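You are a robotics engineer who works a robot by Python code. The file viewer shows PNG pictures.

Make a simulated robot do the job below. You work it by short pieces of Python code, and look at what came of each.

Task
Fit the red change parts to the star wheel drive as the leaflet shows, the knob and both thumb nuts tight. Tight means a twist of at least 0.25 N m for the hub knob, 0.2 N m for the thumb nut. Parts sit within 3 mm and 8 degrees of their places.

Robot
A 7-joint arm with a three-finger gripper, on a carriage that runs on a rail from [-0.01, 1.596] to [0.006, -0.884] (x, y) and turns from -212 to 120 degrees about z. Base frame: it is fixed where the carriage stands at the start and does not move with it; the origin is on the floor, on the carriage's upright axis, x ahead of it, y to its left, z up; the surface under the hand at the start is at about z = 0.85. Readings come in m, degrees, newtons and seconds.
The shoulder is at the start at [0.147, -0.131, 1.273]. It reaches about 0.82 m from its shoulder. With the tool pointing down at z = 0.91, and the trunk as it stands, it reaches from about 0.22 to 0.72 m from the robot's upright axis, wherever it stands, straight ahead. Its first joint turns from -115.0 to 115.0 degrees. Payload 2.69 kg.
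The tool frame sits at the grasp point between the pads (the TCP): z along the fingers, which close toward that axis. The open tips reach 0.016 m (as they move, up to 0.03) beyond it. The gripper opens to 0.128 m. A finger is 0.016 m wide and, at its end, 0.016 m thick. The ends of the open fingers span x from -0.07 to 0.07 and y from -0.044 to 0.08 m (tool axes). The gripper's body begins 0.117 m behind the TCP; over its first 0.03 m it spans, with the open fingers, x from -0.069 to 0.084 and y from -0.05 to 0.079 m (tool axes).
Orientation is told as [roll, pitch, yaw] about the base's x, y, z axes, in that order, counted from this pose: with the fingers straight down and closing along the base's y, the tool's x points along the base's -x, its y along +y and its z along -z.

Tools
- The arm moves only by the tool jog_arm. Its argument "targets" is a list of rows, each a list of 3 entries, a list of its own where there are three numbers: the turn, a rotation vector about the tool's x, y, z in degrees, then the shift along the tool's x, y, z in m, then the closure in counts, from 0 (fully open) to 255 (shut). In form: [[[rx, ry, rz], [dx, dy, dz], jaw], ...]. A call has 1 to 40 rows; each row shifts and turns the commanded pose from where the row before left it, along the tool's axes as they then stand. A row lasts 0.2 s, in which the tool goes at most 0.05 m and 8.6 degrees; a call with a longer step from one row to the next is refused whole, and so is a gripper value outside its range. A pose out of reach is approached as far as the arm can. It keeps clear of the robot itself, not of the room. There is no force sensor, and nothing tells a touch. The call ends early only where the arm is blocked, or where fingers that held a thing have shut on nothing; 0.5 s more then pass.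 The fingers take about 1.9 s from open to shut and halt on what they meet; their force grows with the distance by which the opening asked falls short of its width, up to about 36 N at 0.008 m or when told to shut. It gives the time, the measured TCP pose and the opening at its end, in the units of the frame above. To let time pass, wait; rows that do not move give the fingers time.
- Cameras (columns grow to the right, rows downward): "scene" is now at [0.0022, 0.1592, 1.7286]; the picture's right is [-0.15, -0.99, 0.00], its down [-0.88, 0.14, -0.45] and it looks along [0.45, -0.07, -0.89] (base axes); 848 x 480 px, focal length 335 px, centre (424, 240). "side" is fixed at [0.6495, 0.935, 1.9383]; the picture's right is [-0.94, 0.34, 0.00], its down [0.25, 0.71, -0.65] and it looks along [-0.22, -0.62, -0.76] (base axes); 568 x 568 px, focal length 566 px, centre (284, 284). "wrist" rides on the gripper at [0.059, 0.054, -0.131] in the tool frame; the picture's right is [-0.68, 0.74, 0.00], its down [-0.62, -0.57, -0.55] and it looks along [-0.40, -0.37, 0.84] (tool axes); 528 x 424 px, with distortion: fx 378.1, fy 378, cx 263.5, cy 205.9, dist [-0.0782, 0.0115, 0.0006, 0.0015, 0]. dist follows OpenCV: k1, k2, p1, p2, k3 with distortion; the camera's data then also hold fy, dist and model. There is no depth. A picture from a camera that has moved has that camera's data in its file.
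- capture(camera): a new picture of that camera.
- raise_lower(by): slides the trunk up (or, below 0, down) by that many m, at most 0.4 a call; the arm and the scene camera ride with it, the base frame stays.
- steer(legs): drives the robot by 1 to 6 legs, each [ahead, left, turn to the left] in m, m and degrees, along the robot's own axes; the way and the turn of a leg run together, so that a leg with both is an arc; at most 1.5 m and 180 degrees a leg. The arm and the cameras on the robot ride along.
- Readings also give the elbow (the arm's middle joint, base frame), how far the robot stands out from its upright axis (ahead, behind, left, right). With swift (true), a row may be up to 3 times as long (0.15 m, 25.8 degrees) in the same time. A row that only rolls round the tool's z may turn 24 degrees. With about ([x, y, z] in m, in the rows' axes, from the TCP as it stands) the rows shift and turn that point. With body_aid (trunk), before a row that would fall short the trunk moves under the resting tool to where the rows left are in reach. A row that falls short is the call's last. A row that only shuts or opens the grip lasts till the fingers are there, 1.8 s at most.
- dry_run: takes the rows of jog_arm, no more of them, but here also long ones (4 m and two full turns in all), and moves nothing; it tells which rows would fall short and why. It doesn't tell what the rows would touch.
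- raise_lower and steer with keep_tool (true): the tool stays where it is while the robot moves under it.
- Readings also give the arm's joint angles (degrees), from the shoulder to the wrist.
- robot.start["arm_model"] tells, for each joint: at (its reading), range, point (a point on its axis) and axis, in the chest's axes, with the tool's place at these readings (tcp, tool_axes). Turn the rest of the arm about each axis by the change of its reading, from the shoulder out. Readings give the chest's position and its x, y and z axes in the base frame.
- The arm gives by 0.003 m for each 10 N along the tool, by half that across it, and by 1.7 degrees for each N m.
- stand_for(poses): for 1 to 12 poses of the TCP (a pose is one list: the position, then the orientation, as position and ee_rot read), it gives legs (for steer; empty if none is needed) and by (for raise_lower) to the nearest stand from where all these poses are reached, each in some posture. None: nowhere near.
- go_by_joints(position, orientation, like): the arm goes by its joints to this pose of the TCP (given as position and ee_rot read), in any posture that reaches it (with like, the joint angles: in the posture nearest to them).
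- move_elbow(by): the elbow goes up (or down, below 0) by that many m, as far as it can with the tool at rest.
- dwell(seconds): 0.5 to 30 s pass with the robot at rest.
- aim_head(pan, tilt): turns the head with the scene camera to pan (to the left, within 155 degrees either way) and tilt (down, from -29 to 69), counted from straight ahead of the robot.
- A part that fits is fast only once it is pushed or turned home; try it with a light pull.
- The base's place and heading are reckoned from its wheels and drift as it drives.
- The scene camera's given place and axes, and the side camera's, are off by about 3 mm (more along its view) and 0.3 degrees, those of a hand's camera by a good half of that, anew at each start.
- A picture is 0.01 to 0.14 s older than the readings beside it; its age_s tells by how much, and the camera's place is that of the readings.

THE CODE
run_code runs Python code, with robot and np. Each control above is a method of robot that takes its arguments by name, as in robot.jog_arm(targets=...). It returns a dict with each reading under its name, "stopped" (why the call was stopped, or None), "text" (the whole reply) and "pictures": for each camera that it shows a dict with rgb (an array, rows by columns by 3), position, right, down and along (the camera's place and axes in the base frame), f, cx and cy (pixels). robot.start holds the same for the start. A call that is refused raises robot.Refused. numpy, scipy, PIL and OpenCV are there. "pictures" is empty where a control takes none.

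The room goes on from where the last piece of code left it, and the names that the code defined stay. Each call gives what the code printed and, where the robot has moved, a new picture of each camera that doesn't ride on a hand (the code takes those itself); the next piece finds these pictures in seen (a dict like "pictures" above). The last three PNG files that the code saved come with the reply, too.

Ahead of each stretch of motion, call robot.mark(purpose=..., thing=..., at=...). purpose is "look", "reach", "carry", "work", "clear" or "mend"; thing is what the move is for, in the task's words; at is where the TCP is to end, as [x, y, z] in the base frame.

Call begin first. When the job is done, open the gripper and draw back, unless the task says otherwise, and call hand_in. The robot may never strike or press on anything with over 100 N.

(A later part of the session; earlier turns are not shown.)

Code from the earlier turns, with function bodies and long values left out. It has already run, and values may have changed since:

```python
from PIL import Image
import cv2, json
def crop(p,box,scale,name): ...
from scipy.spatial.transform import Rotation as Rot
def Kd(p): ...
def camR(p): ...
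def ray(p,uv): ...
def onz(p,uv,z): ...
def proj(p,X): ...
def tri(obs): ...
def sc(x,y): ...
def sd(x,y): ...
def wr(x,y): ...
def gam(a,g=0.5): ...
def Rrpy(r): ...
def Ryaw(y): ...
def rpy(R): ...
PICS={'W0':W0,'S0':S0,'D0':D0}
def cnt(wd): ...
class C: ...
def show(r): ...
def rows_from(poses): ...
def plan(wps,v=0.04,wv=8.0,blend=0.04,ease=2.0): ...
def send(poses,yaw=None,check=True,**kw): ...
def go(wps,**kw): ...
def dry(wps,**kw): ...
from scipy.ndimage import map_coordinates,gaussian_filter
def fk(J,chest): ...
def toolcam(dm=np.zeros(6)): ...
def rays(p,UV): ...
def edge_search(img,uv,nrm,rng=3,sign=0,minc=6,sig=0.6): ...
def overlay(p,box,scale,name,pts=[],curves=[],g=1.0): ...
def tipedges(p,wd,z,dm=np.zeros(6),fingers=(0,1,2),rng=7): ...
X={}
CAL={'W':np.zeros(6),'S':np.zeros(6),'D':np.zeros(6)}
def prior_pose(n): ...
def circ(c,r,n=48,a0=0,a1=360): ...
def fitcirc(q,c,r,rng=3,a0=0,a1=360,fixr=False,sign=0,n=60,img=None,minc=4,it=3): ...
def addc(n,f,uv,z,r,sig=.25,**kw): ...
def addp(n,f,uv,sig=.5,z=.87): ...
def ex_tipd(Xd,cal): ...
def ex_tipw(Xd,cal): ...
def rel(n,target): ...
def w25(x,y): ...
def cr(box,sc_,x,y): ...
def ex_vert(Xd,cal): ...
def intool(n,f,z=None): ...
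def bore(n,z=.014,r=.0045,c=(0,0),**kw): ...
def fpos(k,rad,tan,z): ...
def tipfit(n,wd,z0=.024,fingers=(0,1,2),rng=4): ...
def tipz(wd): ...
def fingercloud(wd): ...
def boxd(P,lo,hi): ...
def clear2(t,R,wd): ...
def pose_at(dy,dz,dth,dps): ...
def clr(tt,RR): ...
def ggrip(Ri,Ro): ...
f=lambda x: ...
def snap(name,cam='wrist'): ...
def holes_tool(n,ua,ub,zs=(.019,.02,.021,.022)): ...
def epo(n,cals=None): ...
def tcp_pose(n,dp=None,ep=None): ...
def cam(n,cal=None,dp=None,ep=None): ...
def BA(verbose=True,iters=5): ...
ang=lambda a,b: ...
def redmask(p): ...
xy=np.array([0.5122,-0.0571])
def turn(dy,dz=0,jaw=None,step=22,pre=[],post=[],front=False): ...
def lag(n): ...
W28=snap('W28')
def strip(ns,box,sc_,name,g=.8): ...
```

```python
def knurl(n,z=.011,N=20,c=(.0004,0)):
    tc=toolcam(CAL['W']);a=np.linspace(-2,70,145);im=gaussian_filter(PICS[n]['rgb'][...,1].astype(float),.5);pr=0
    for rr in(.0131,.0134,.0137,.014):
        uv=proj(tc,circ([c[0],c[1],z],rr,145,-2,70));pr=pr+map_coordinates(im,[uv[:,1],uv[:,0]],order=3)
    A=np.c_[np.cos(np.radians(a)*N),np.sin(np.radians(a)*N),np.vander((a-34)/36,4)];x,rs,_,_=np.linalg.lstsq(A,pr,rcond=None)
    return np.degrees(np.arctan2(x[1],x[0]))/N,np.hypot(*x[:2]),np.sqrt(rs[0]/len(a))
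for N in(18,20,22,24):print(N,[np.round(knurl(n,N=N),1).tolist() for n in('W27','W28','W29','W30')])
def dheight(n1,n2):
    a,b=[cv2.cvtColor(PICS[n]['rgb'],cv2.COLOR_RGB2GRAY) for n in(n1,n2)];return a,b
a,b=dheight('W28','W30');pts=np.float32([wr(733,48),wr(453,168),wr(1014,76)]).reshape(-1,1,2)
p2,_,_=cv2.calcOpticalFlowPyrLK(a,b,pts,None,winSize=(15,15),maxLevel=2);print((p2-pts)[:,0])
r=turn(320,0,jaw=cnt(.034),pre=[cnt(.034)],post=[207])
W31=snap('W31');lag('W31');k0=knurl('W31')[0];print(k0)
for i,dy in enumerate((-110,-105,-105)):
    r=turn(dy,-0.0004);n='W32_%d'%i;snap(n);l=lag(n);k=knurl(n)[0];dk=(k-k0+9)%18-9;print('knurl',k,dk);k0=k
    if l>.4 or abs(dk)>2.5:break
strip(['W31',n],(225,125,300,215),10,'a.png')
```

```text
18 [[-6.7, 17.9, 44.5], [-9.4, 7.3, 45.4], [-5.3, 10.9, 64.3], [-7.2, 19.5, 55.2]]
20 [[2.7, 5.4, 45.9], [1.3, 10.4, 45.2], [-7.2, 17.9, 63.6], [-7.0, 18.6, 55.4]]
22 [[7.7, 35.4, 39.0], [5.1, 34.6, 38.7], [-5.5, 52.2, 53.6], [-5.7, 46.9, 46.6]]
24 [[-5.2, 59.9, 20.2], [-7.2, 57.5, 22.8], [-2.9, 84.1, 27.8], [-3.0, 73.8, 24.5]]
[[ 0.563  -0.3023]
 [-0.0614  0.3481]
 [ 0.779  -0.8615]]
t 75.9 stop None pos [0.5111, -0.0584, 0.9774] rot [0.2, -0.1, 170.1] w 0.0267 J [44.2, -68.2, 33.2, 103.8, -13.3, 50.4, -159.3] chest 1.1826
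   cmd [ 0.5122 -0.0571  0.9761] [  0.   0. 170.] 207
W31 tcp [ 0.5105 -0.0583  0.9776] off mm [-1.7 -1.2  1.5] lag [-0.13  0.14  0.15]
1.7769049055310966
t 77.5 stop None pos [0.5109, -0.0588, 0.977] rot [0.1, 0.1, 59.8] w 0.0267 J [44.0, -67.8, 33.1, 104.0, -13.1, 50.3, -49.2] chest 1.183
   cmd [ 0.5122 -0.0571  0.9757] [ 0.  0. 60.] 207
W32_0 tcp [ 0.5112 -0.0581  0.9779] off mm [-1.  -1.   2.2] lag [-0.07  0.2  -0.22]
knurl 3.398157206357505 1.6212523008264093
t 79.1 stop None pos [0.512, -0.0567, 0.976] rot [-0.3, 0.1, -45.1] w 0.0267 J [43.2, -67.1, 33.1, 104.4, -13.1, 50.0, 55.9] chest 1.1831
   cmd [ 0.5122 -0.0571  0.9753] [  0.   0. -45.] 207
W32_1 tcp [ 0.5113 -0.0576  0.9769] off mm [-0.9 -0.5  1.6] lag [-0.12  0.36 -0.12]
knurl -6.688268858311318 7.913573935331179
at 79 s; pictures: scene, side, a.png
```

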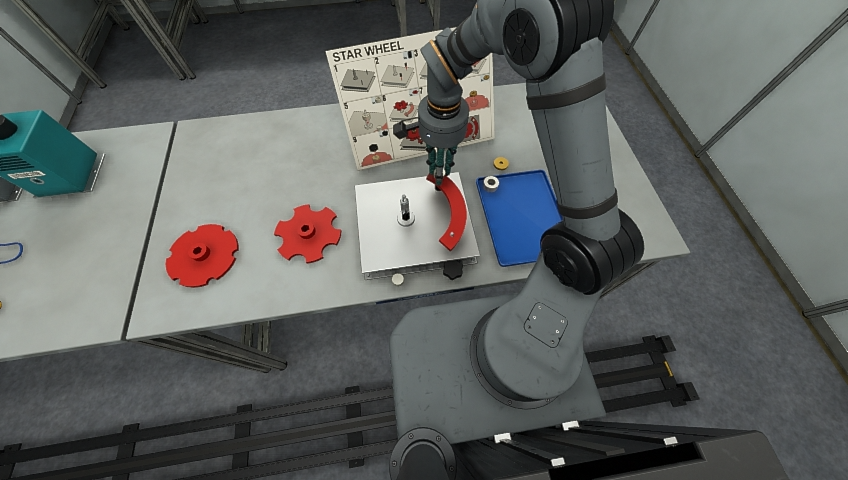

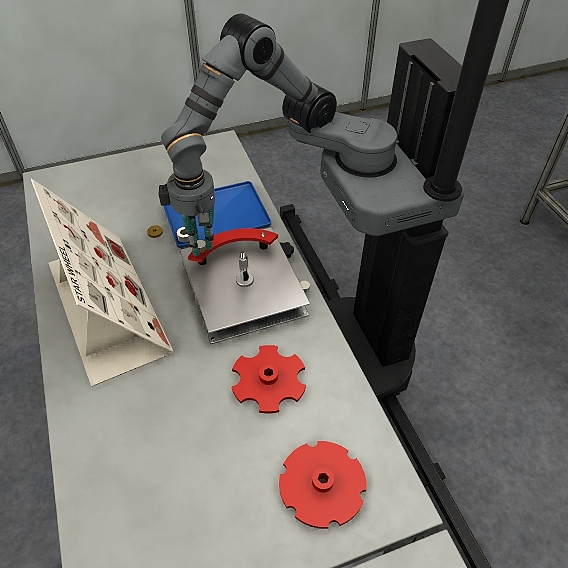

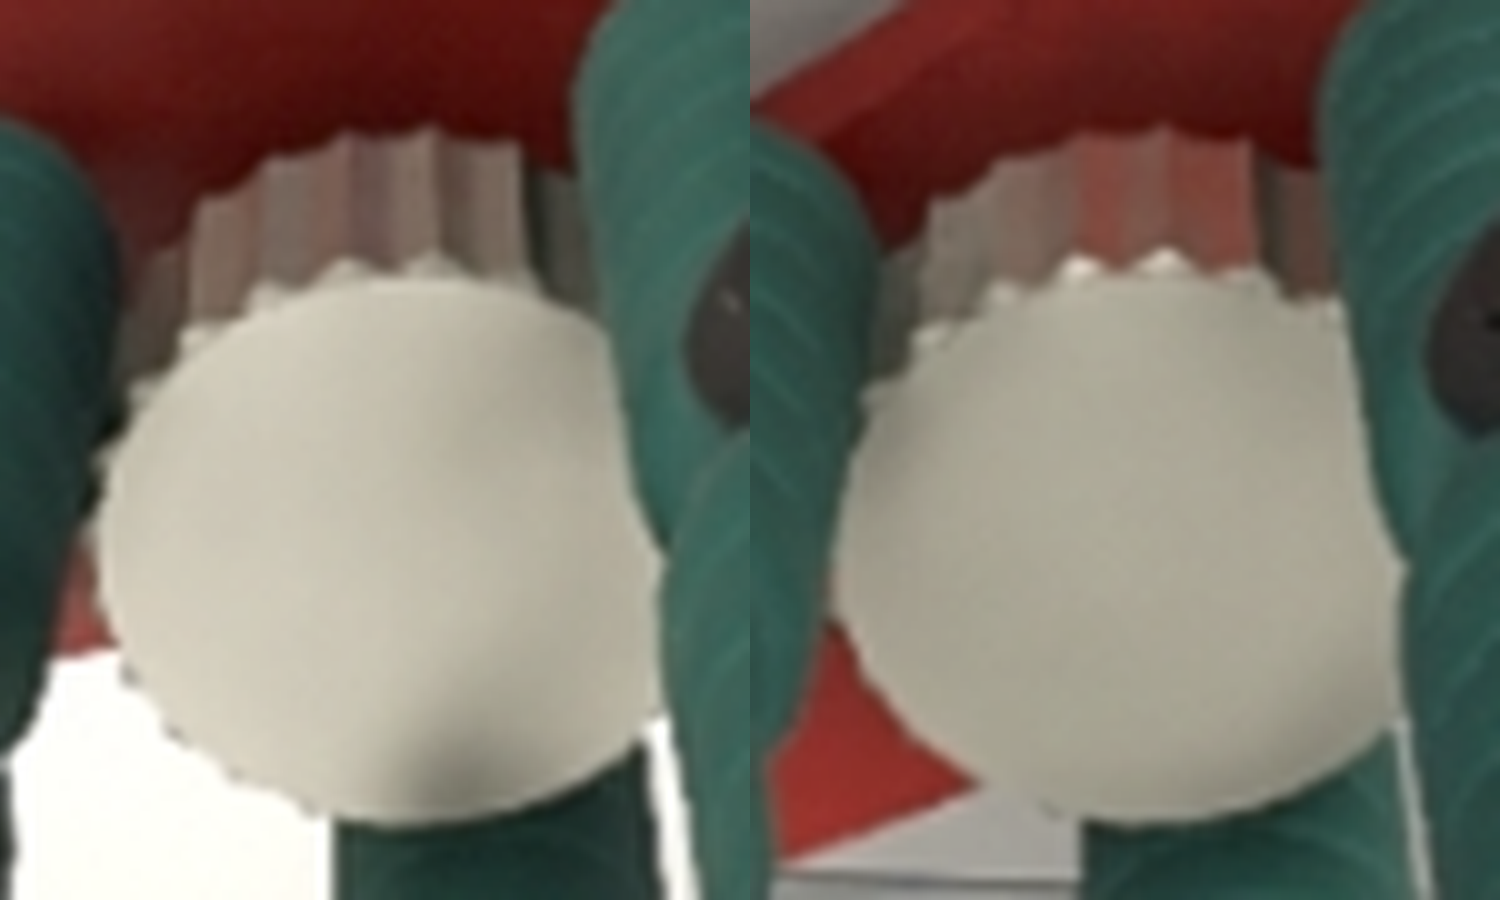

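```python
kn=lambda n,**kw:knurl(n,N=24,**kw)[0]
print([round(kn(n),1) for n in('W31','W32_0','W32_1')])
r=turn(-105,-0.0004);snap('W33');lag('W33');print(kn('W33'))
strip(['W32_1','W33'],(225,125,300,215),10,'a.png')
a,b=dheight('W28','W33');p2,_,_=cv2.calcOpticalFlowPyrLK(a,b,pts,None,winSize=(15,15),maxLevel=2);print((p2-pts)[:,0])
```

```text
[np.float64(3.9), np.float64(3.1), np.float64(1.1)]
t 80.6 stop None pos [0.512, -0.0567, 0.9755] rot [-0.1, -0.3, -150.1] w 0.0267 J [41.8, -65.4, 32.4, 105.7, -12.8, 49.0, 160.8] chest 1.1824
   cmd [ 0.5122 -0.0571  0.9749] [   0.    0. -150.] 207
W33 tcp [ 0.5107 -0.0577  0.9765] off mm [-1.5 -0.6  1.6] lag [-0.08  0.25 -0.06]
1.2545000272615379
[[ 0.6447 -0.7793]
 [-0.6102  1.4174]
 [ 1.6461 -2.0524]]
at 81 s; pictures: scene, side, a.png
```

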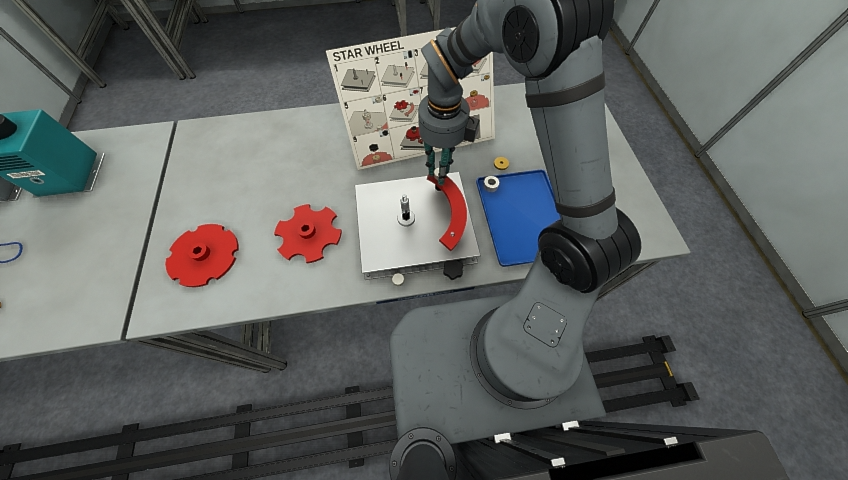

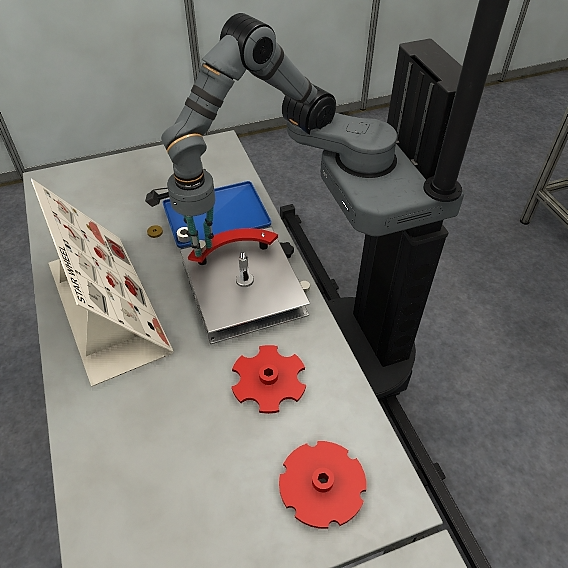

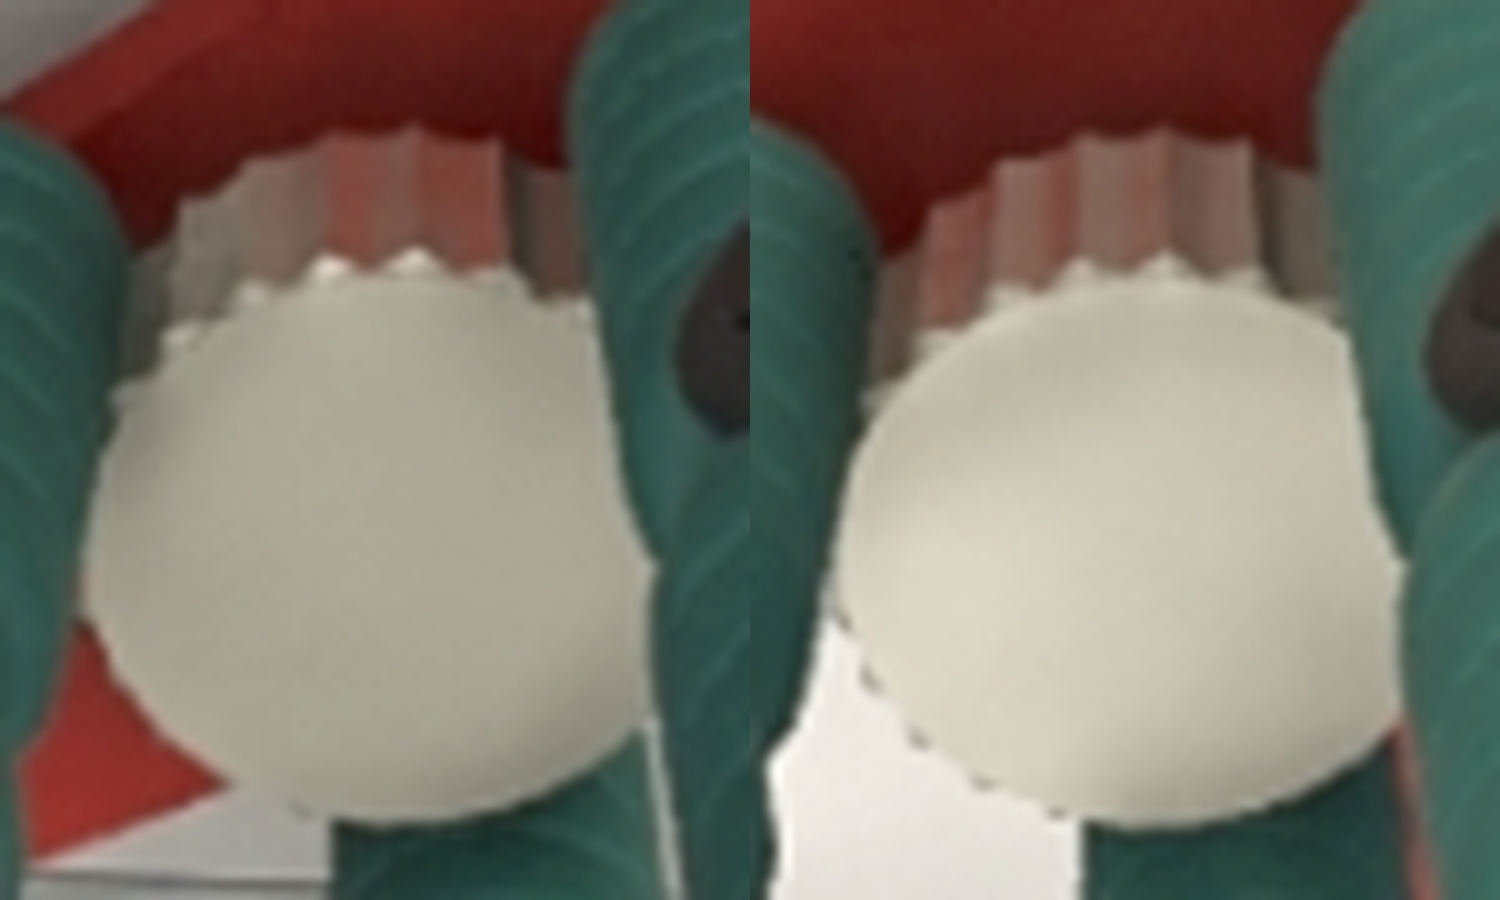

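```python
def tighten(tag,segs,dz=-.00125/360,**kw):
    snap(tag);lag(tag);k0=kn(tag,**kw)
    for i,dy in enumerate(segs):
        r=turn(dy,-dy*dz);n='%s_%d'%(tag,i);snap(n);l=lag(n);k=kn(n,**kw);dk=(k-k0+7.5)%15-7.5;print('knurl',round(k,1),round(dk,1));k0=k
        if l>.45 or abs(dk)>3:break
    strip([tag,n],(225,125,300,215),10,'a.png')
r=turn(320,0,jaw=cnt(.034),pre=[cnt(.034)],post=[207])
tighten('W34',(-82,-82,-82,-74))
```

```text
t 85.1 stop None pos [0.5115, -0.0584, 0.9755] rot [-0.2, -0.2, 169.9] w 0.0267 J [43.6, -67.2, 33.0, 104.6, -12.5, 49.5, -159.7] chest 1.1825
   cmd [ 0.5122 -0.0571  0.9749] [  0.   0. 170.] 207
W34 tcp [ 0.5109 -0.0578  0.9761] off mm [-1.3 -0.7  1.2] lag [ 0.25  0.19 -0.02]
t 86.5 stop None pos [0.5113, -0.0583, 0.9752] rot [0.1, 0.2, 87.8] w 0.0267 J [43.5, -67.5, 33.1, 104.6, -13.1, 49.5, -76.7] chest 1.1828
   cmd [ 0.5122 -0.0571  0.9746] [ 0.  0. 88.] 207
W34_0 tcp [ 0.5114 -0.0581  0.9754] off mm [-0.8 -1.   0.8] lag [-0.17  0.14 -0.17]
knurl 5.6 0.1
t 87.8 stop None pos [0.5108, -0.0585, 0.9751] rot [0.0, 0.0, 5.7] w 0.0267 J [43.6, -67.6, 33.1, 104.6, -13.0, 49.3, 5.3] chest 1.1826
   cmd [ 0.5122 -0.0571  0.9743] [0. 0. 6.] 207
W34_1 tcp [ 0.5112 -0.0583  0.9754] off mm [-1.  -1.2  1.1] lag [-0.01  0.01 -0.17]
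knurl 4.0 -1.6
t 89.2 stop None pos [0.5107, -0.0586, 0.9748] rot [-0.1, 0.0, -76.2] w 0.0265 J [41.0, -64.5, 32.0, 106.8, -12.5, 47.9, 87.0] chest 1.1825
   cmd [ 0.5122 -0.0571  0.974 ] [  0.   0. -76.] 207
W34_2 tcp [ 0.511  -0.0585  0.975 ] off mm [-1.2 -1.4  0.9] lag [ 0.01  0.04 -0.1 ]
knurl 3.9 -0.1
t 90.6 stop None pos [0.5117, -0.057, 0.9742] rot [-0.1, -0.1, -150.0] w 0.0265 J [42.0, -65.7, 32.6, 105.9, -12.6, 48.4, 161.0] chest 1.1828
   cmd [ 0.5122 -0.0571  0.9738] [   0.    0. -150.] 207
W34_3 tcp [ 0.5113 -0.058   0.9751] off mm [-0.9 -0.9  1.3] lag [ 0.03  0.12 -0.02]
knurl 3.5 -0.4
at 91 s; pictures: scene, side, a.png
```

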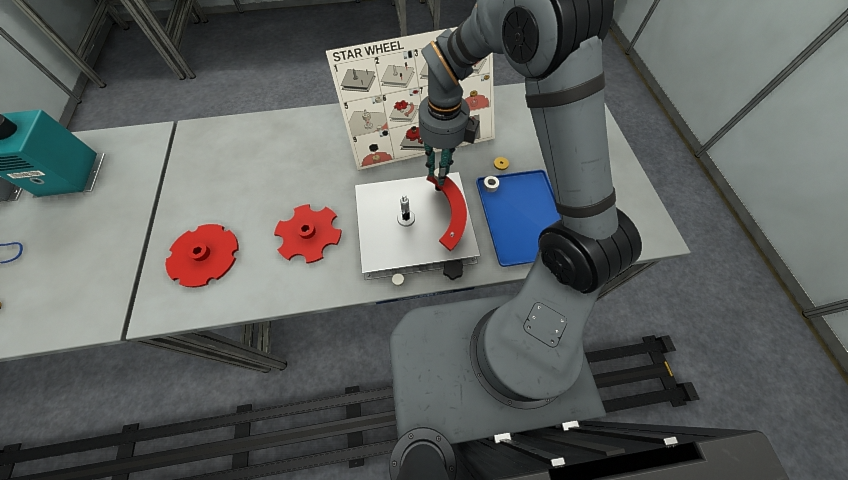

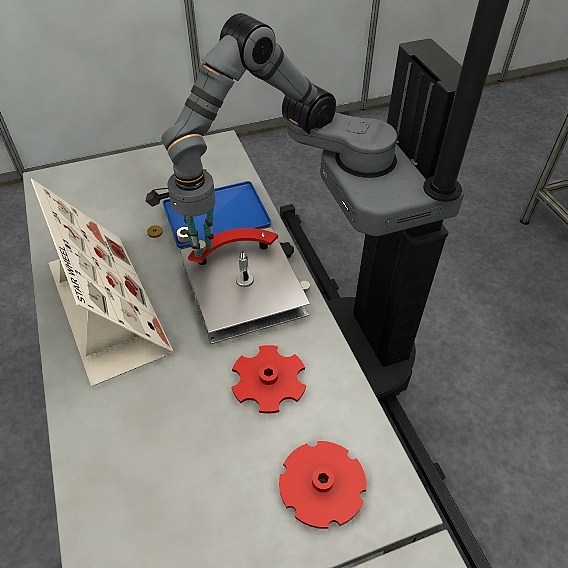

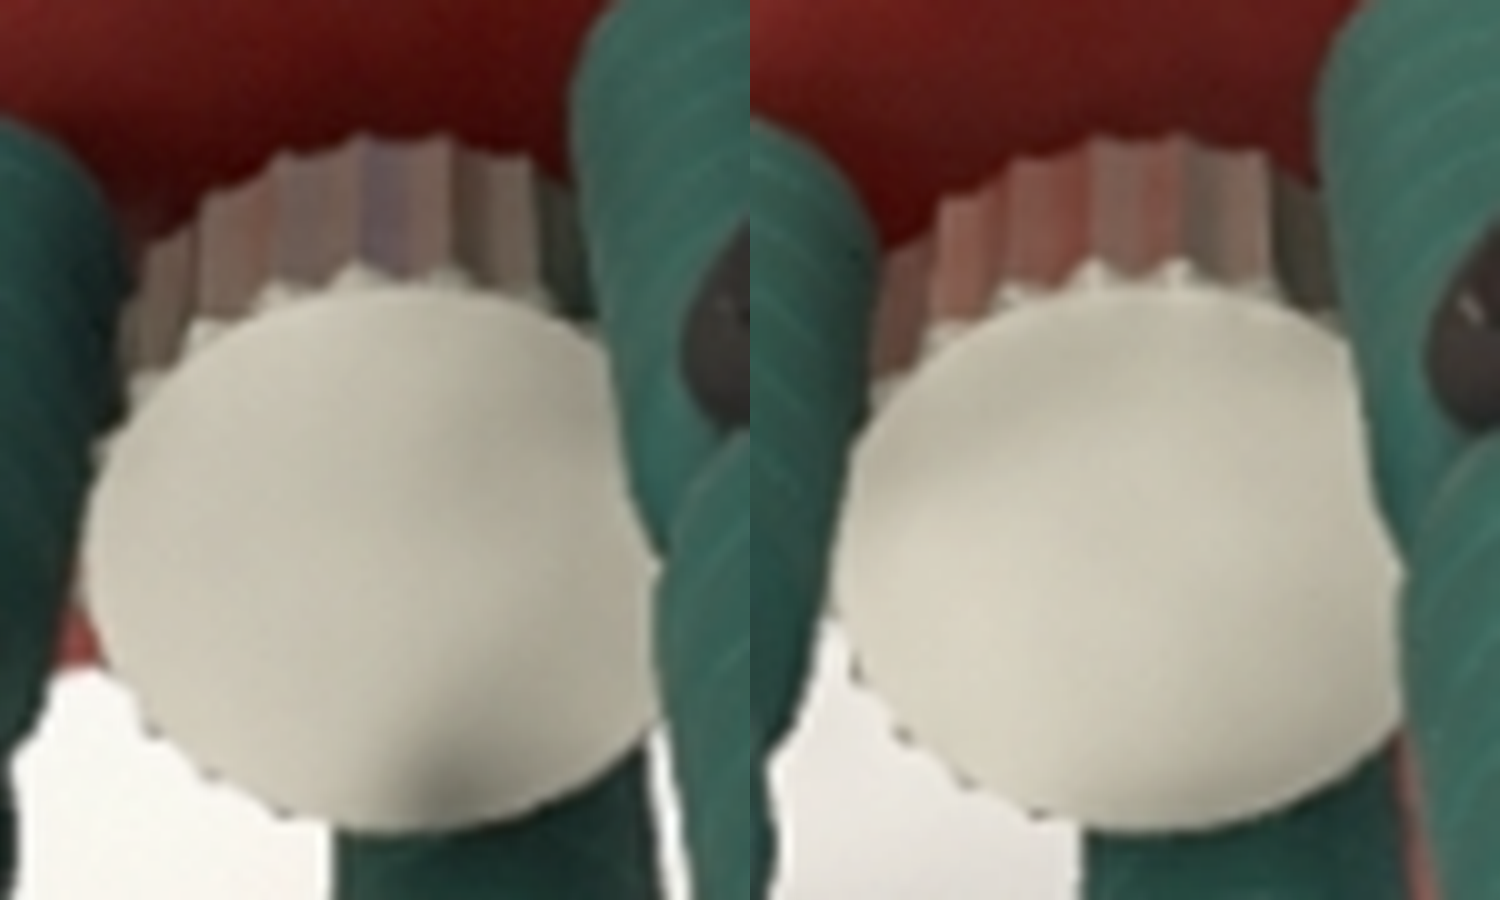

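```python
a,b=dheight('W28','W34_3');p2,_,_=cv2.calcOpticalFlowPyrLK(a,b,pts,None,winSize=(15,15),maxLevel=2);print((p2-pts)[:,0])
r=turn(320,0.0005,jaw=cnt(.034),pre=[cnt(.034)],post=[207])
tighten('W35',(-112,-112,-96))
```

```text
[[ 0.1054 -1.5621]
 [-2.0836  2.6073]
 [ 3.2454 -4.5488]]
t 95.1 stop None pos [0.5117, -0.0568, 0.9744] rot [0.2, -0.1, 170.2] w 0.0265 J [44.9, -69.1, 33.9, 103.3, -13.2, 50.1, -159.1] chest 1.184
   cmd [ 0.5122 -0.0571  0.9743] [  0.   0. 170.] 207
W35 tcp [ 0.5111 -0.0571  0.9749] off mm [-1.1  0.   0.6] lag [-0.16  0.21  0.21]
t 97.0 stop None pos [0.5118, -0.0568, 0.974] rot [0.1, 0.3, 57.8] w 0.0265 J [43.9, -68.0, 33.4, 104.1, -13.2, 49.9, -46.6] chest 1.1829
   cmd [ 0.5122 -0.0571  0.9739] [ 0.  0. 58.] 207
W35_0 tcp [ 0.5111 -0.0575  0.9747] off mm [-1.1 -0.4  0.8] lag [-0.19  0.22 -0.22]
knurl -6.4 -0.3
t 98.8 stop None pos [0.5116, -0.0569, 0.9738] rot [-0.1, -0.1, -54.2] w 0.0265 J [43.0, -66.8, 32.9, 105.2, -12.8, 48.8, 65.3] chest 1.1832
   cmd [ 0.5122 -0.0571  0.9735] [  0.   0. -54.] 207
W35_1 tcp [ 0.5113 -0.0577  0.9744] off mm [-0.9 -0.6  0.9] lag [-0.07  0.05 -0.27]
knurl 4.7 -3.9
at 99 s; pictures: scene, side, a.png
```

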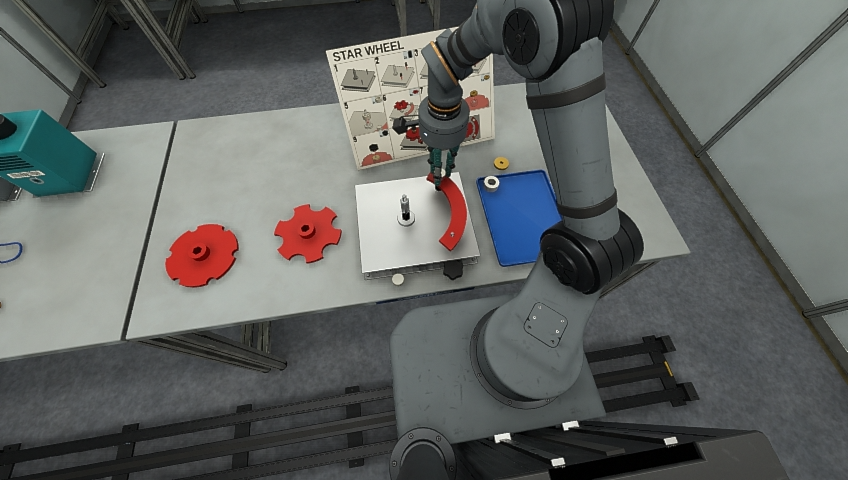

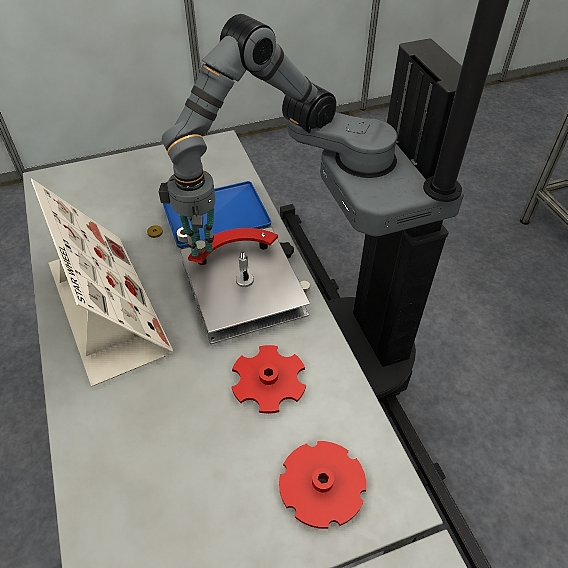

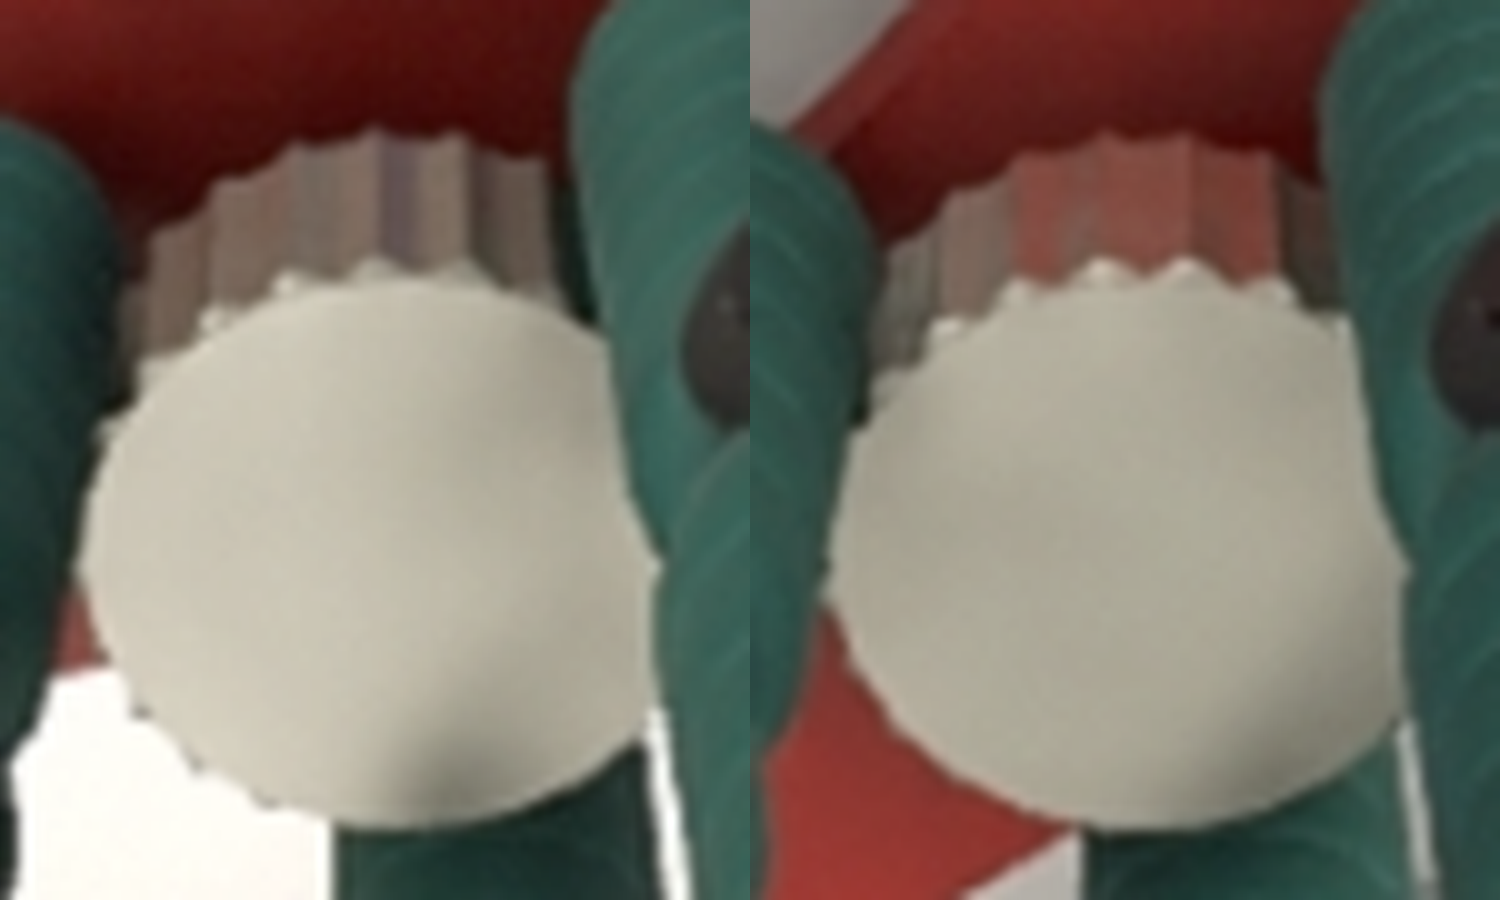

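```python
k0=kn('W35_1')
r=turn(-22,0,step=8);snap('W36');lag('W36');print(k0,kn('W36'))
strip(['W35_1','W36'],(225,125,300,215),10,'a.png')
```

```text
t 100.0 stop None pos [0.5118, -0.0576, 0.9742] rot [0.0, 0.0, -76.1] w 0.0266 J [42.4, -66.1, 32.7, 105.9, -12.6, 48.2, 87.1] chest 1.1832
   cmd [ 0.5122 -0.0571  0.9735] [  0.   0. -76.] 207
W36 tcp [ 0.5107 -0.0581  0.9747] off mm [-1.5 -1.   1.1] lag [ 0.    0.   -0.03]
4.717123647723976 -1.9884891833232015
at 100 s; pictures: scene, side, a.png
```

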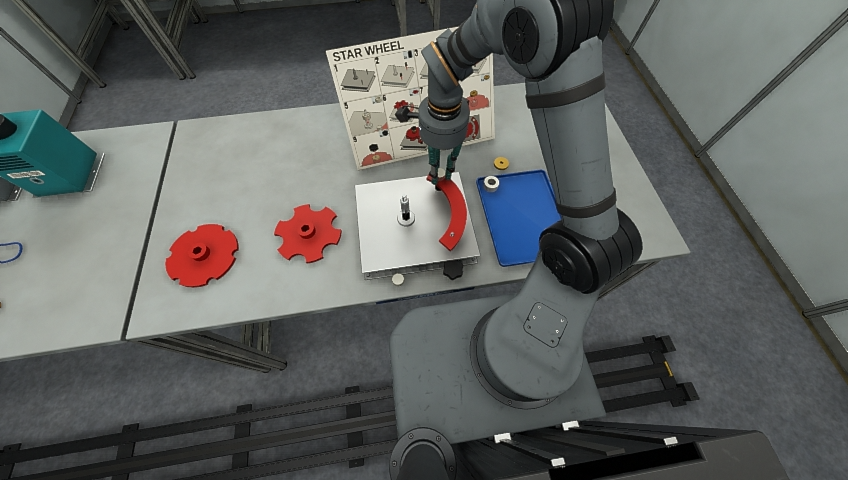

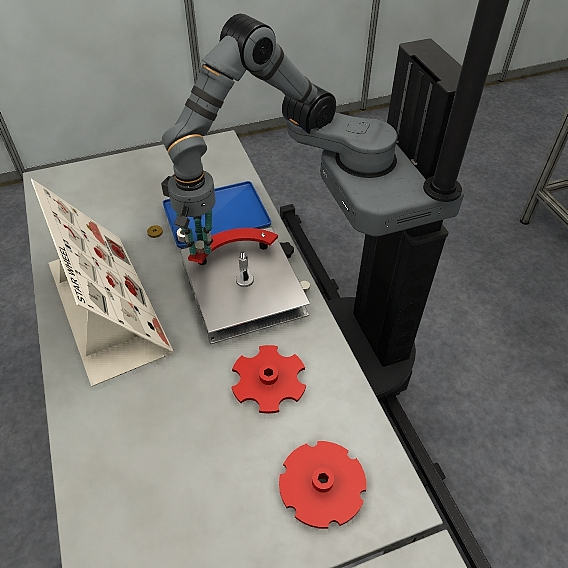

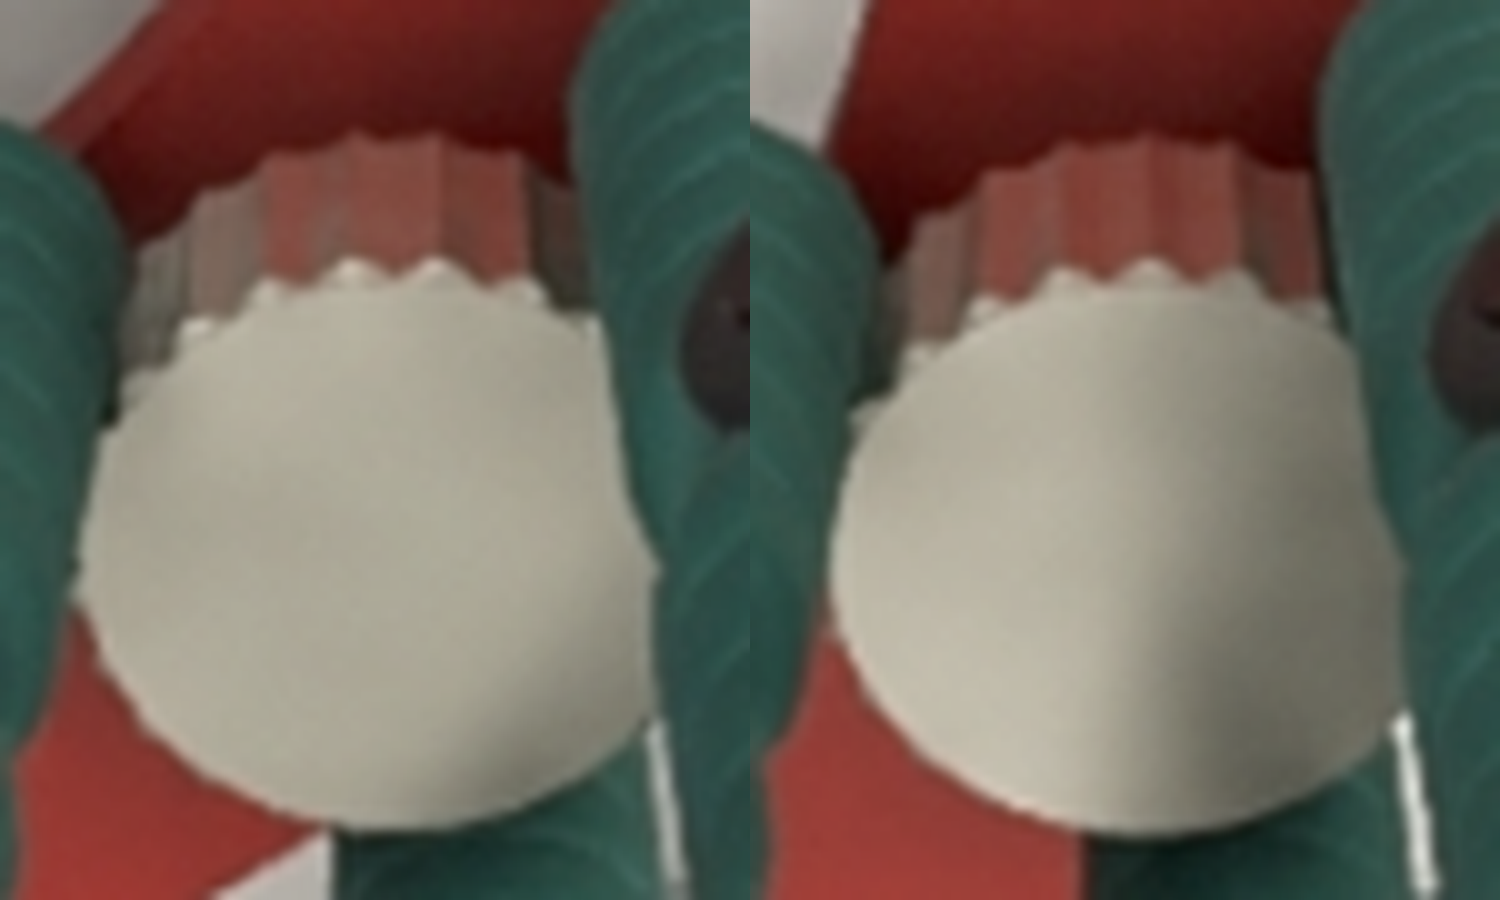

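```python
k0=kn('W36')
r=turn(-12,0,jaw=225,pre=[225],step=5);snap('W37');lag('W37');k1=kn('W37');print('slip',(k1-k0+13.5)%15-13.5)
strip(['W36','W37'],(225,125,300,215),10,'a.png')
```

```text
t 101.9 stop None pos [0.5117, -0.0577, 0.9741] rot [-0.1, 0.0, -87.6] w 0.0266 J [42.0, -65.7, 32.5, 106.2, -12.6, 48.1, 98.7] chest 1.1832
   cmd [ 0.5122 -0.0571  0.9735] [  0.   0. -88.] 225
W37 tcp [ 0.5113 -0.0584  0.975 ] off mm [-0.9 -1.3  1.5] lag [-0.03  0.02  0.43]
slip -3.259032221724066
at 102 s; pictures: scene, side, a.png
```

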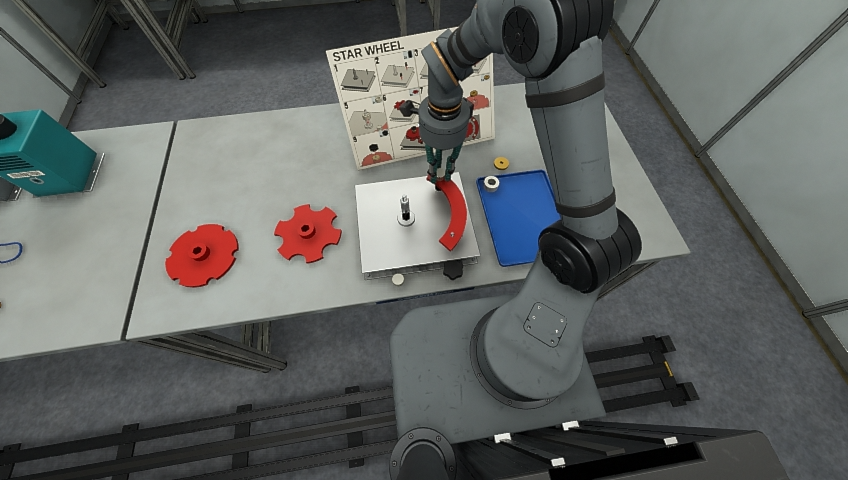

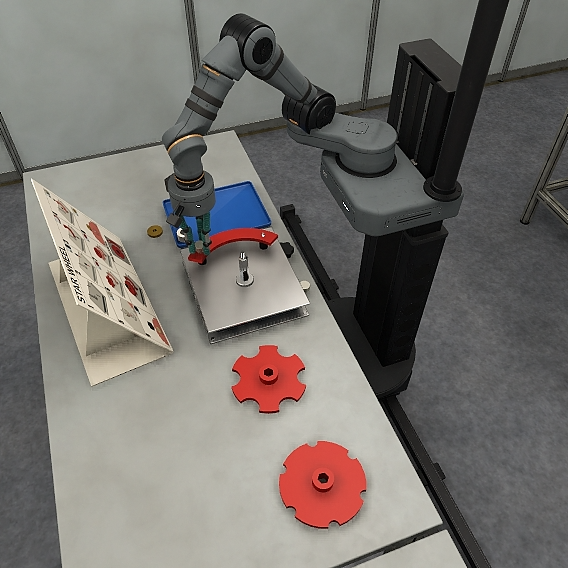

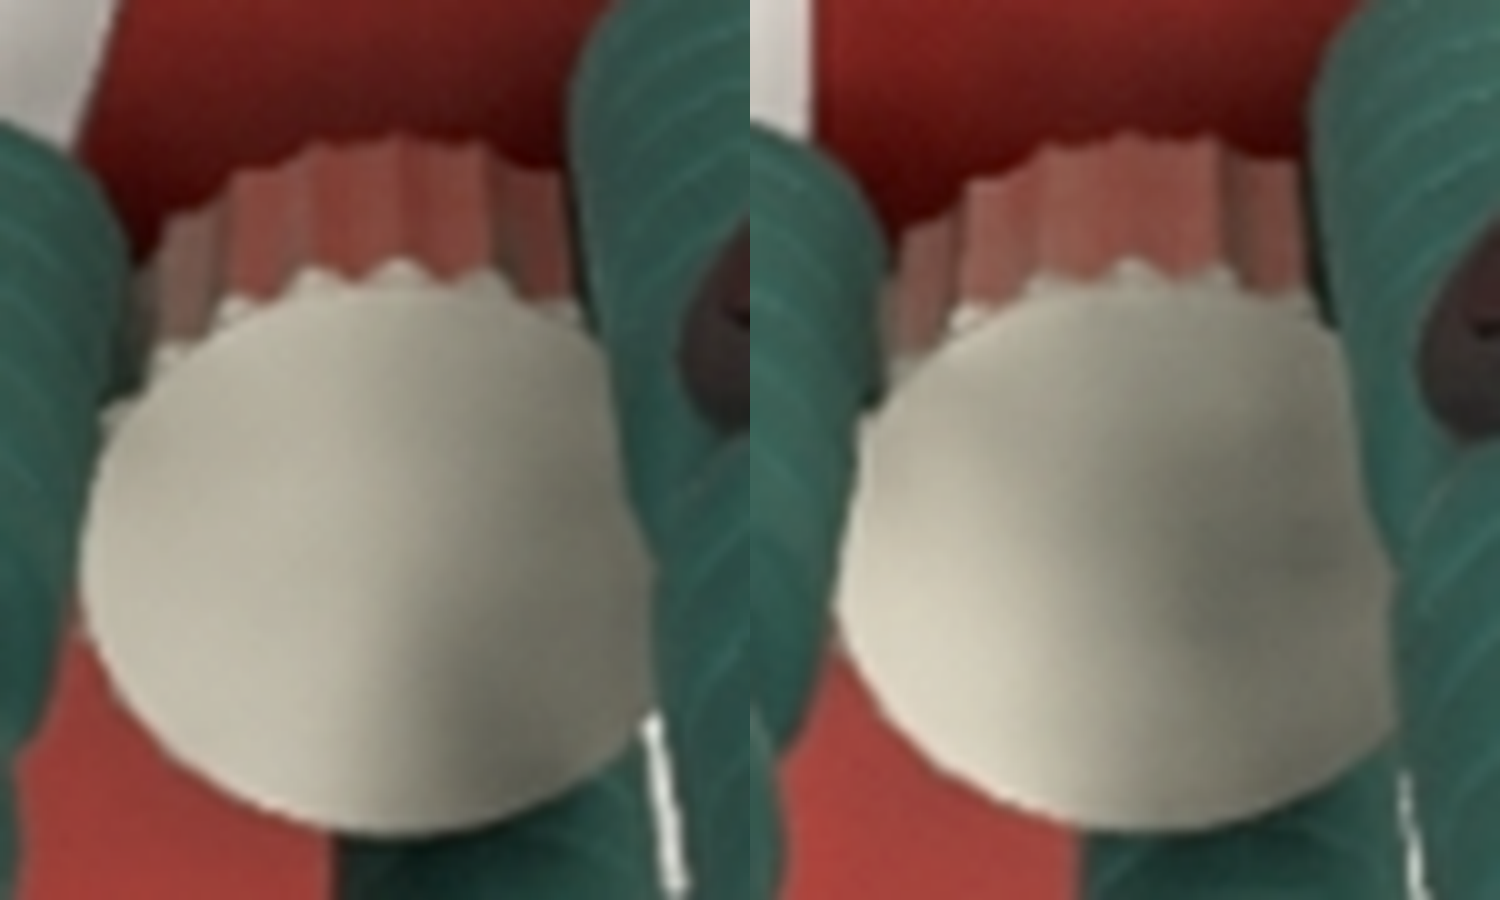

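```python
k0=kn('W37')
r=turn(-20,0,step=7);snap('W38');lag('W38');k1=kn('W38');print('slip',(k1-k0+13.5)%15-13.5)
strip(['W37','W38'],(225,125,300,215),10,'a.png')
```

```text
t 103.0 stop None pos [0.5119, -0.0577, 0.9745] rot [0.0, 0.0, -107.2] w 0.0266 J [41.3, -64.7, 32.2, 106.7, -12.4, 47.9, 118.1] chest 1.1832
   cmd [ 0.5122 -0.0571  0.9735] [   0.    0. -108.] 225
W38 tcp [ 0.5111 -0.0584  0.9743] off mm [-1.1 -1.3  0.8] lag [0.04 0.06 0.79]
slip 0.06835046226846941
at 103 s; pictures: scene, side, a.png
```

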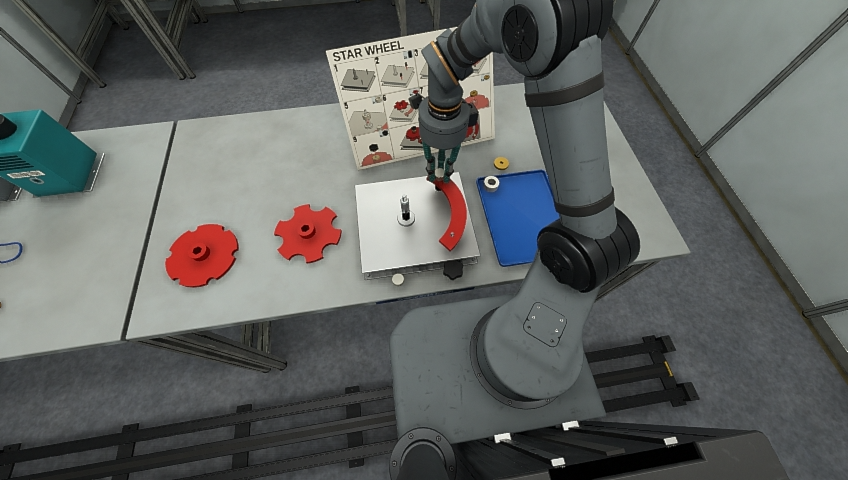

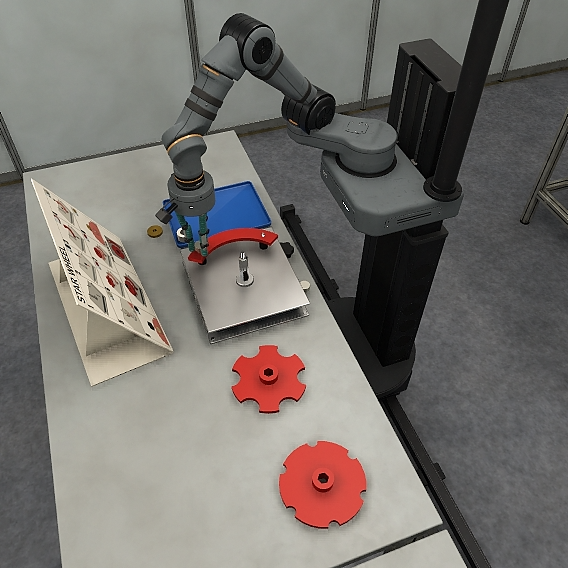

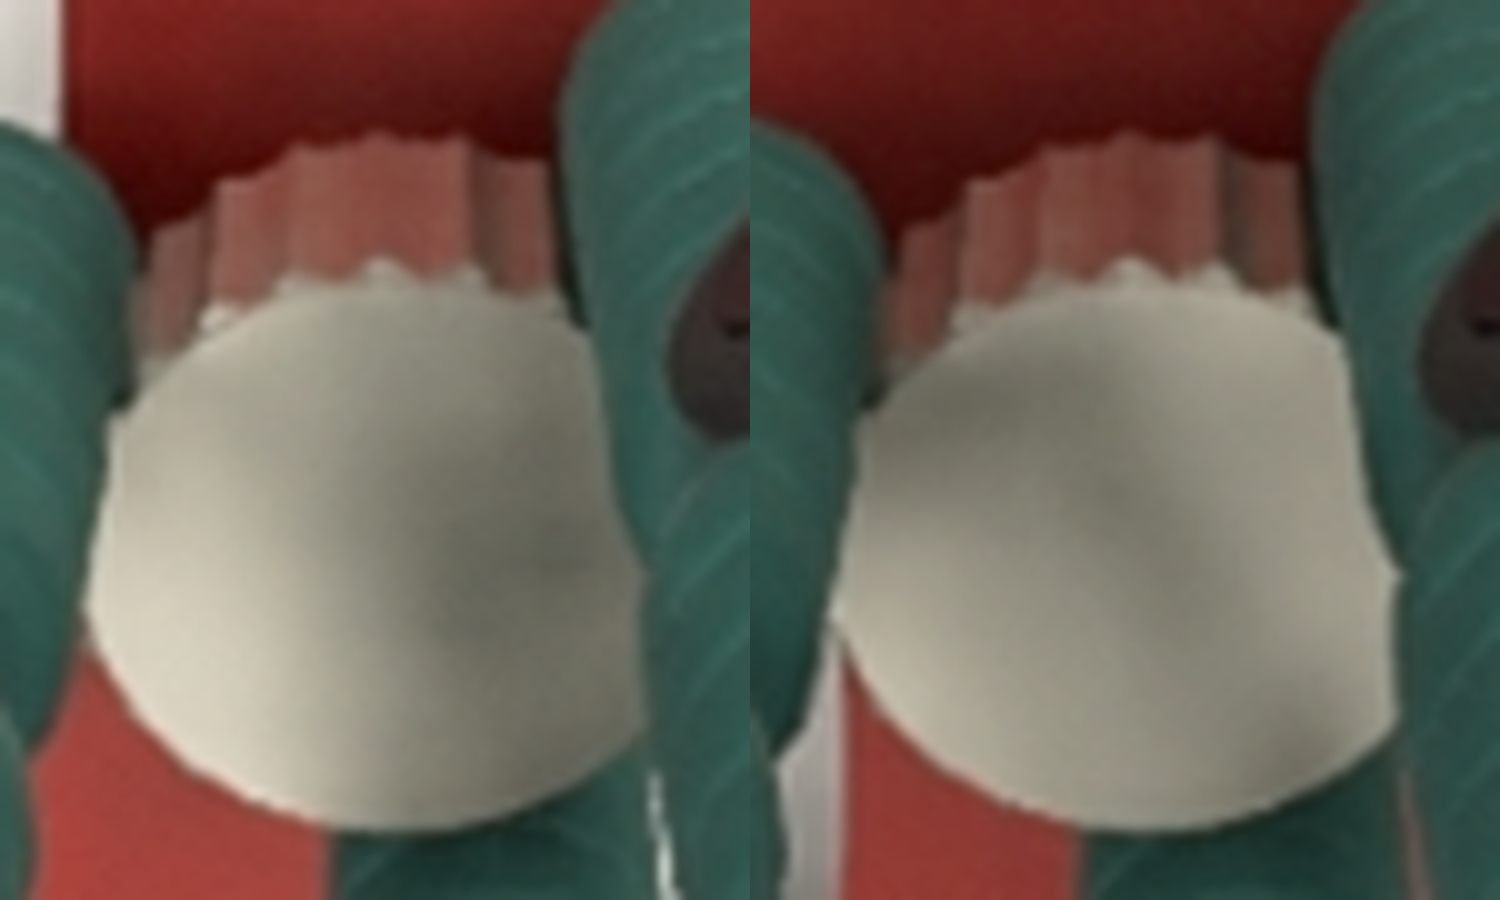

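```python
robot.mark(purpose='clear',thing='first thumb nut',at=(C.p+[0,0,.05]).tolist())
r=send([(C.p.copy(),C.R,cnt(0.037))])
N2=X['nut2'];print(N2)
robot.mark(purpose='reach',thing='second thumb nut',at=[N2[0],N2[1],0.895])
wps=[(C.p+[0,0,.07],-85,C.jaw),([0.37,-0.01,1.05],20,C.jaw),([N2[0]-.003,N2[1],1.0],80,C.jaw),([N2[0]-.003,N2[1],.94],90,C.jaw)]
try: r=go(wps,blend=[.03,.06,.04],wv=16)
except robot.Refused as e:
    print(e);r=go(wps,blend=[.03,.06,.04],wv=8.5)
W39=snap('W39');crop(gam(W39['rgb'],.8),(0,0,528,424),2.5,'a.png')
```

```text
t 104.2 stop None pos [0.5124, -0.0575, 0.9734] rot [-0.1, -0.1, -107.9] w 0.0372 J [41.2, -64.7, 32.4, 106.6, -12.4, 47.8, 118.8] chest 1.1832
   cmd [ 0.5122 -0.0571  0.9735] [   0.    0. -108.] 181
[0.2862 0.0776 0.8764]
row 3 steps farther than a row can; nothing moved
t 110.0 stop None pos [0.2823, 0.0768, 0.939] rot [-0.1, -0.1, 90.0] w 0.0372 J [31.8, -103.1, 26.0, 133.5, -6.1, 23.6, -24.5] chest 1.1832
   cmd [0.2832 0.0776 0.94  ] [ 0.  0. 90.] 181
at 110 s; pictures: scene, side, a.png
```

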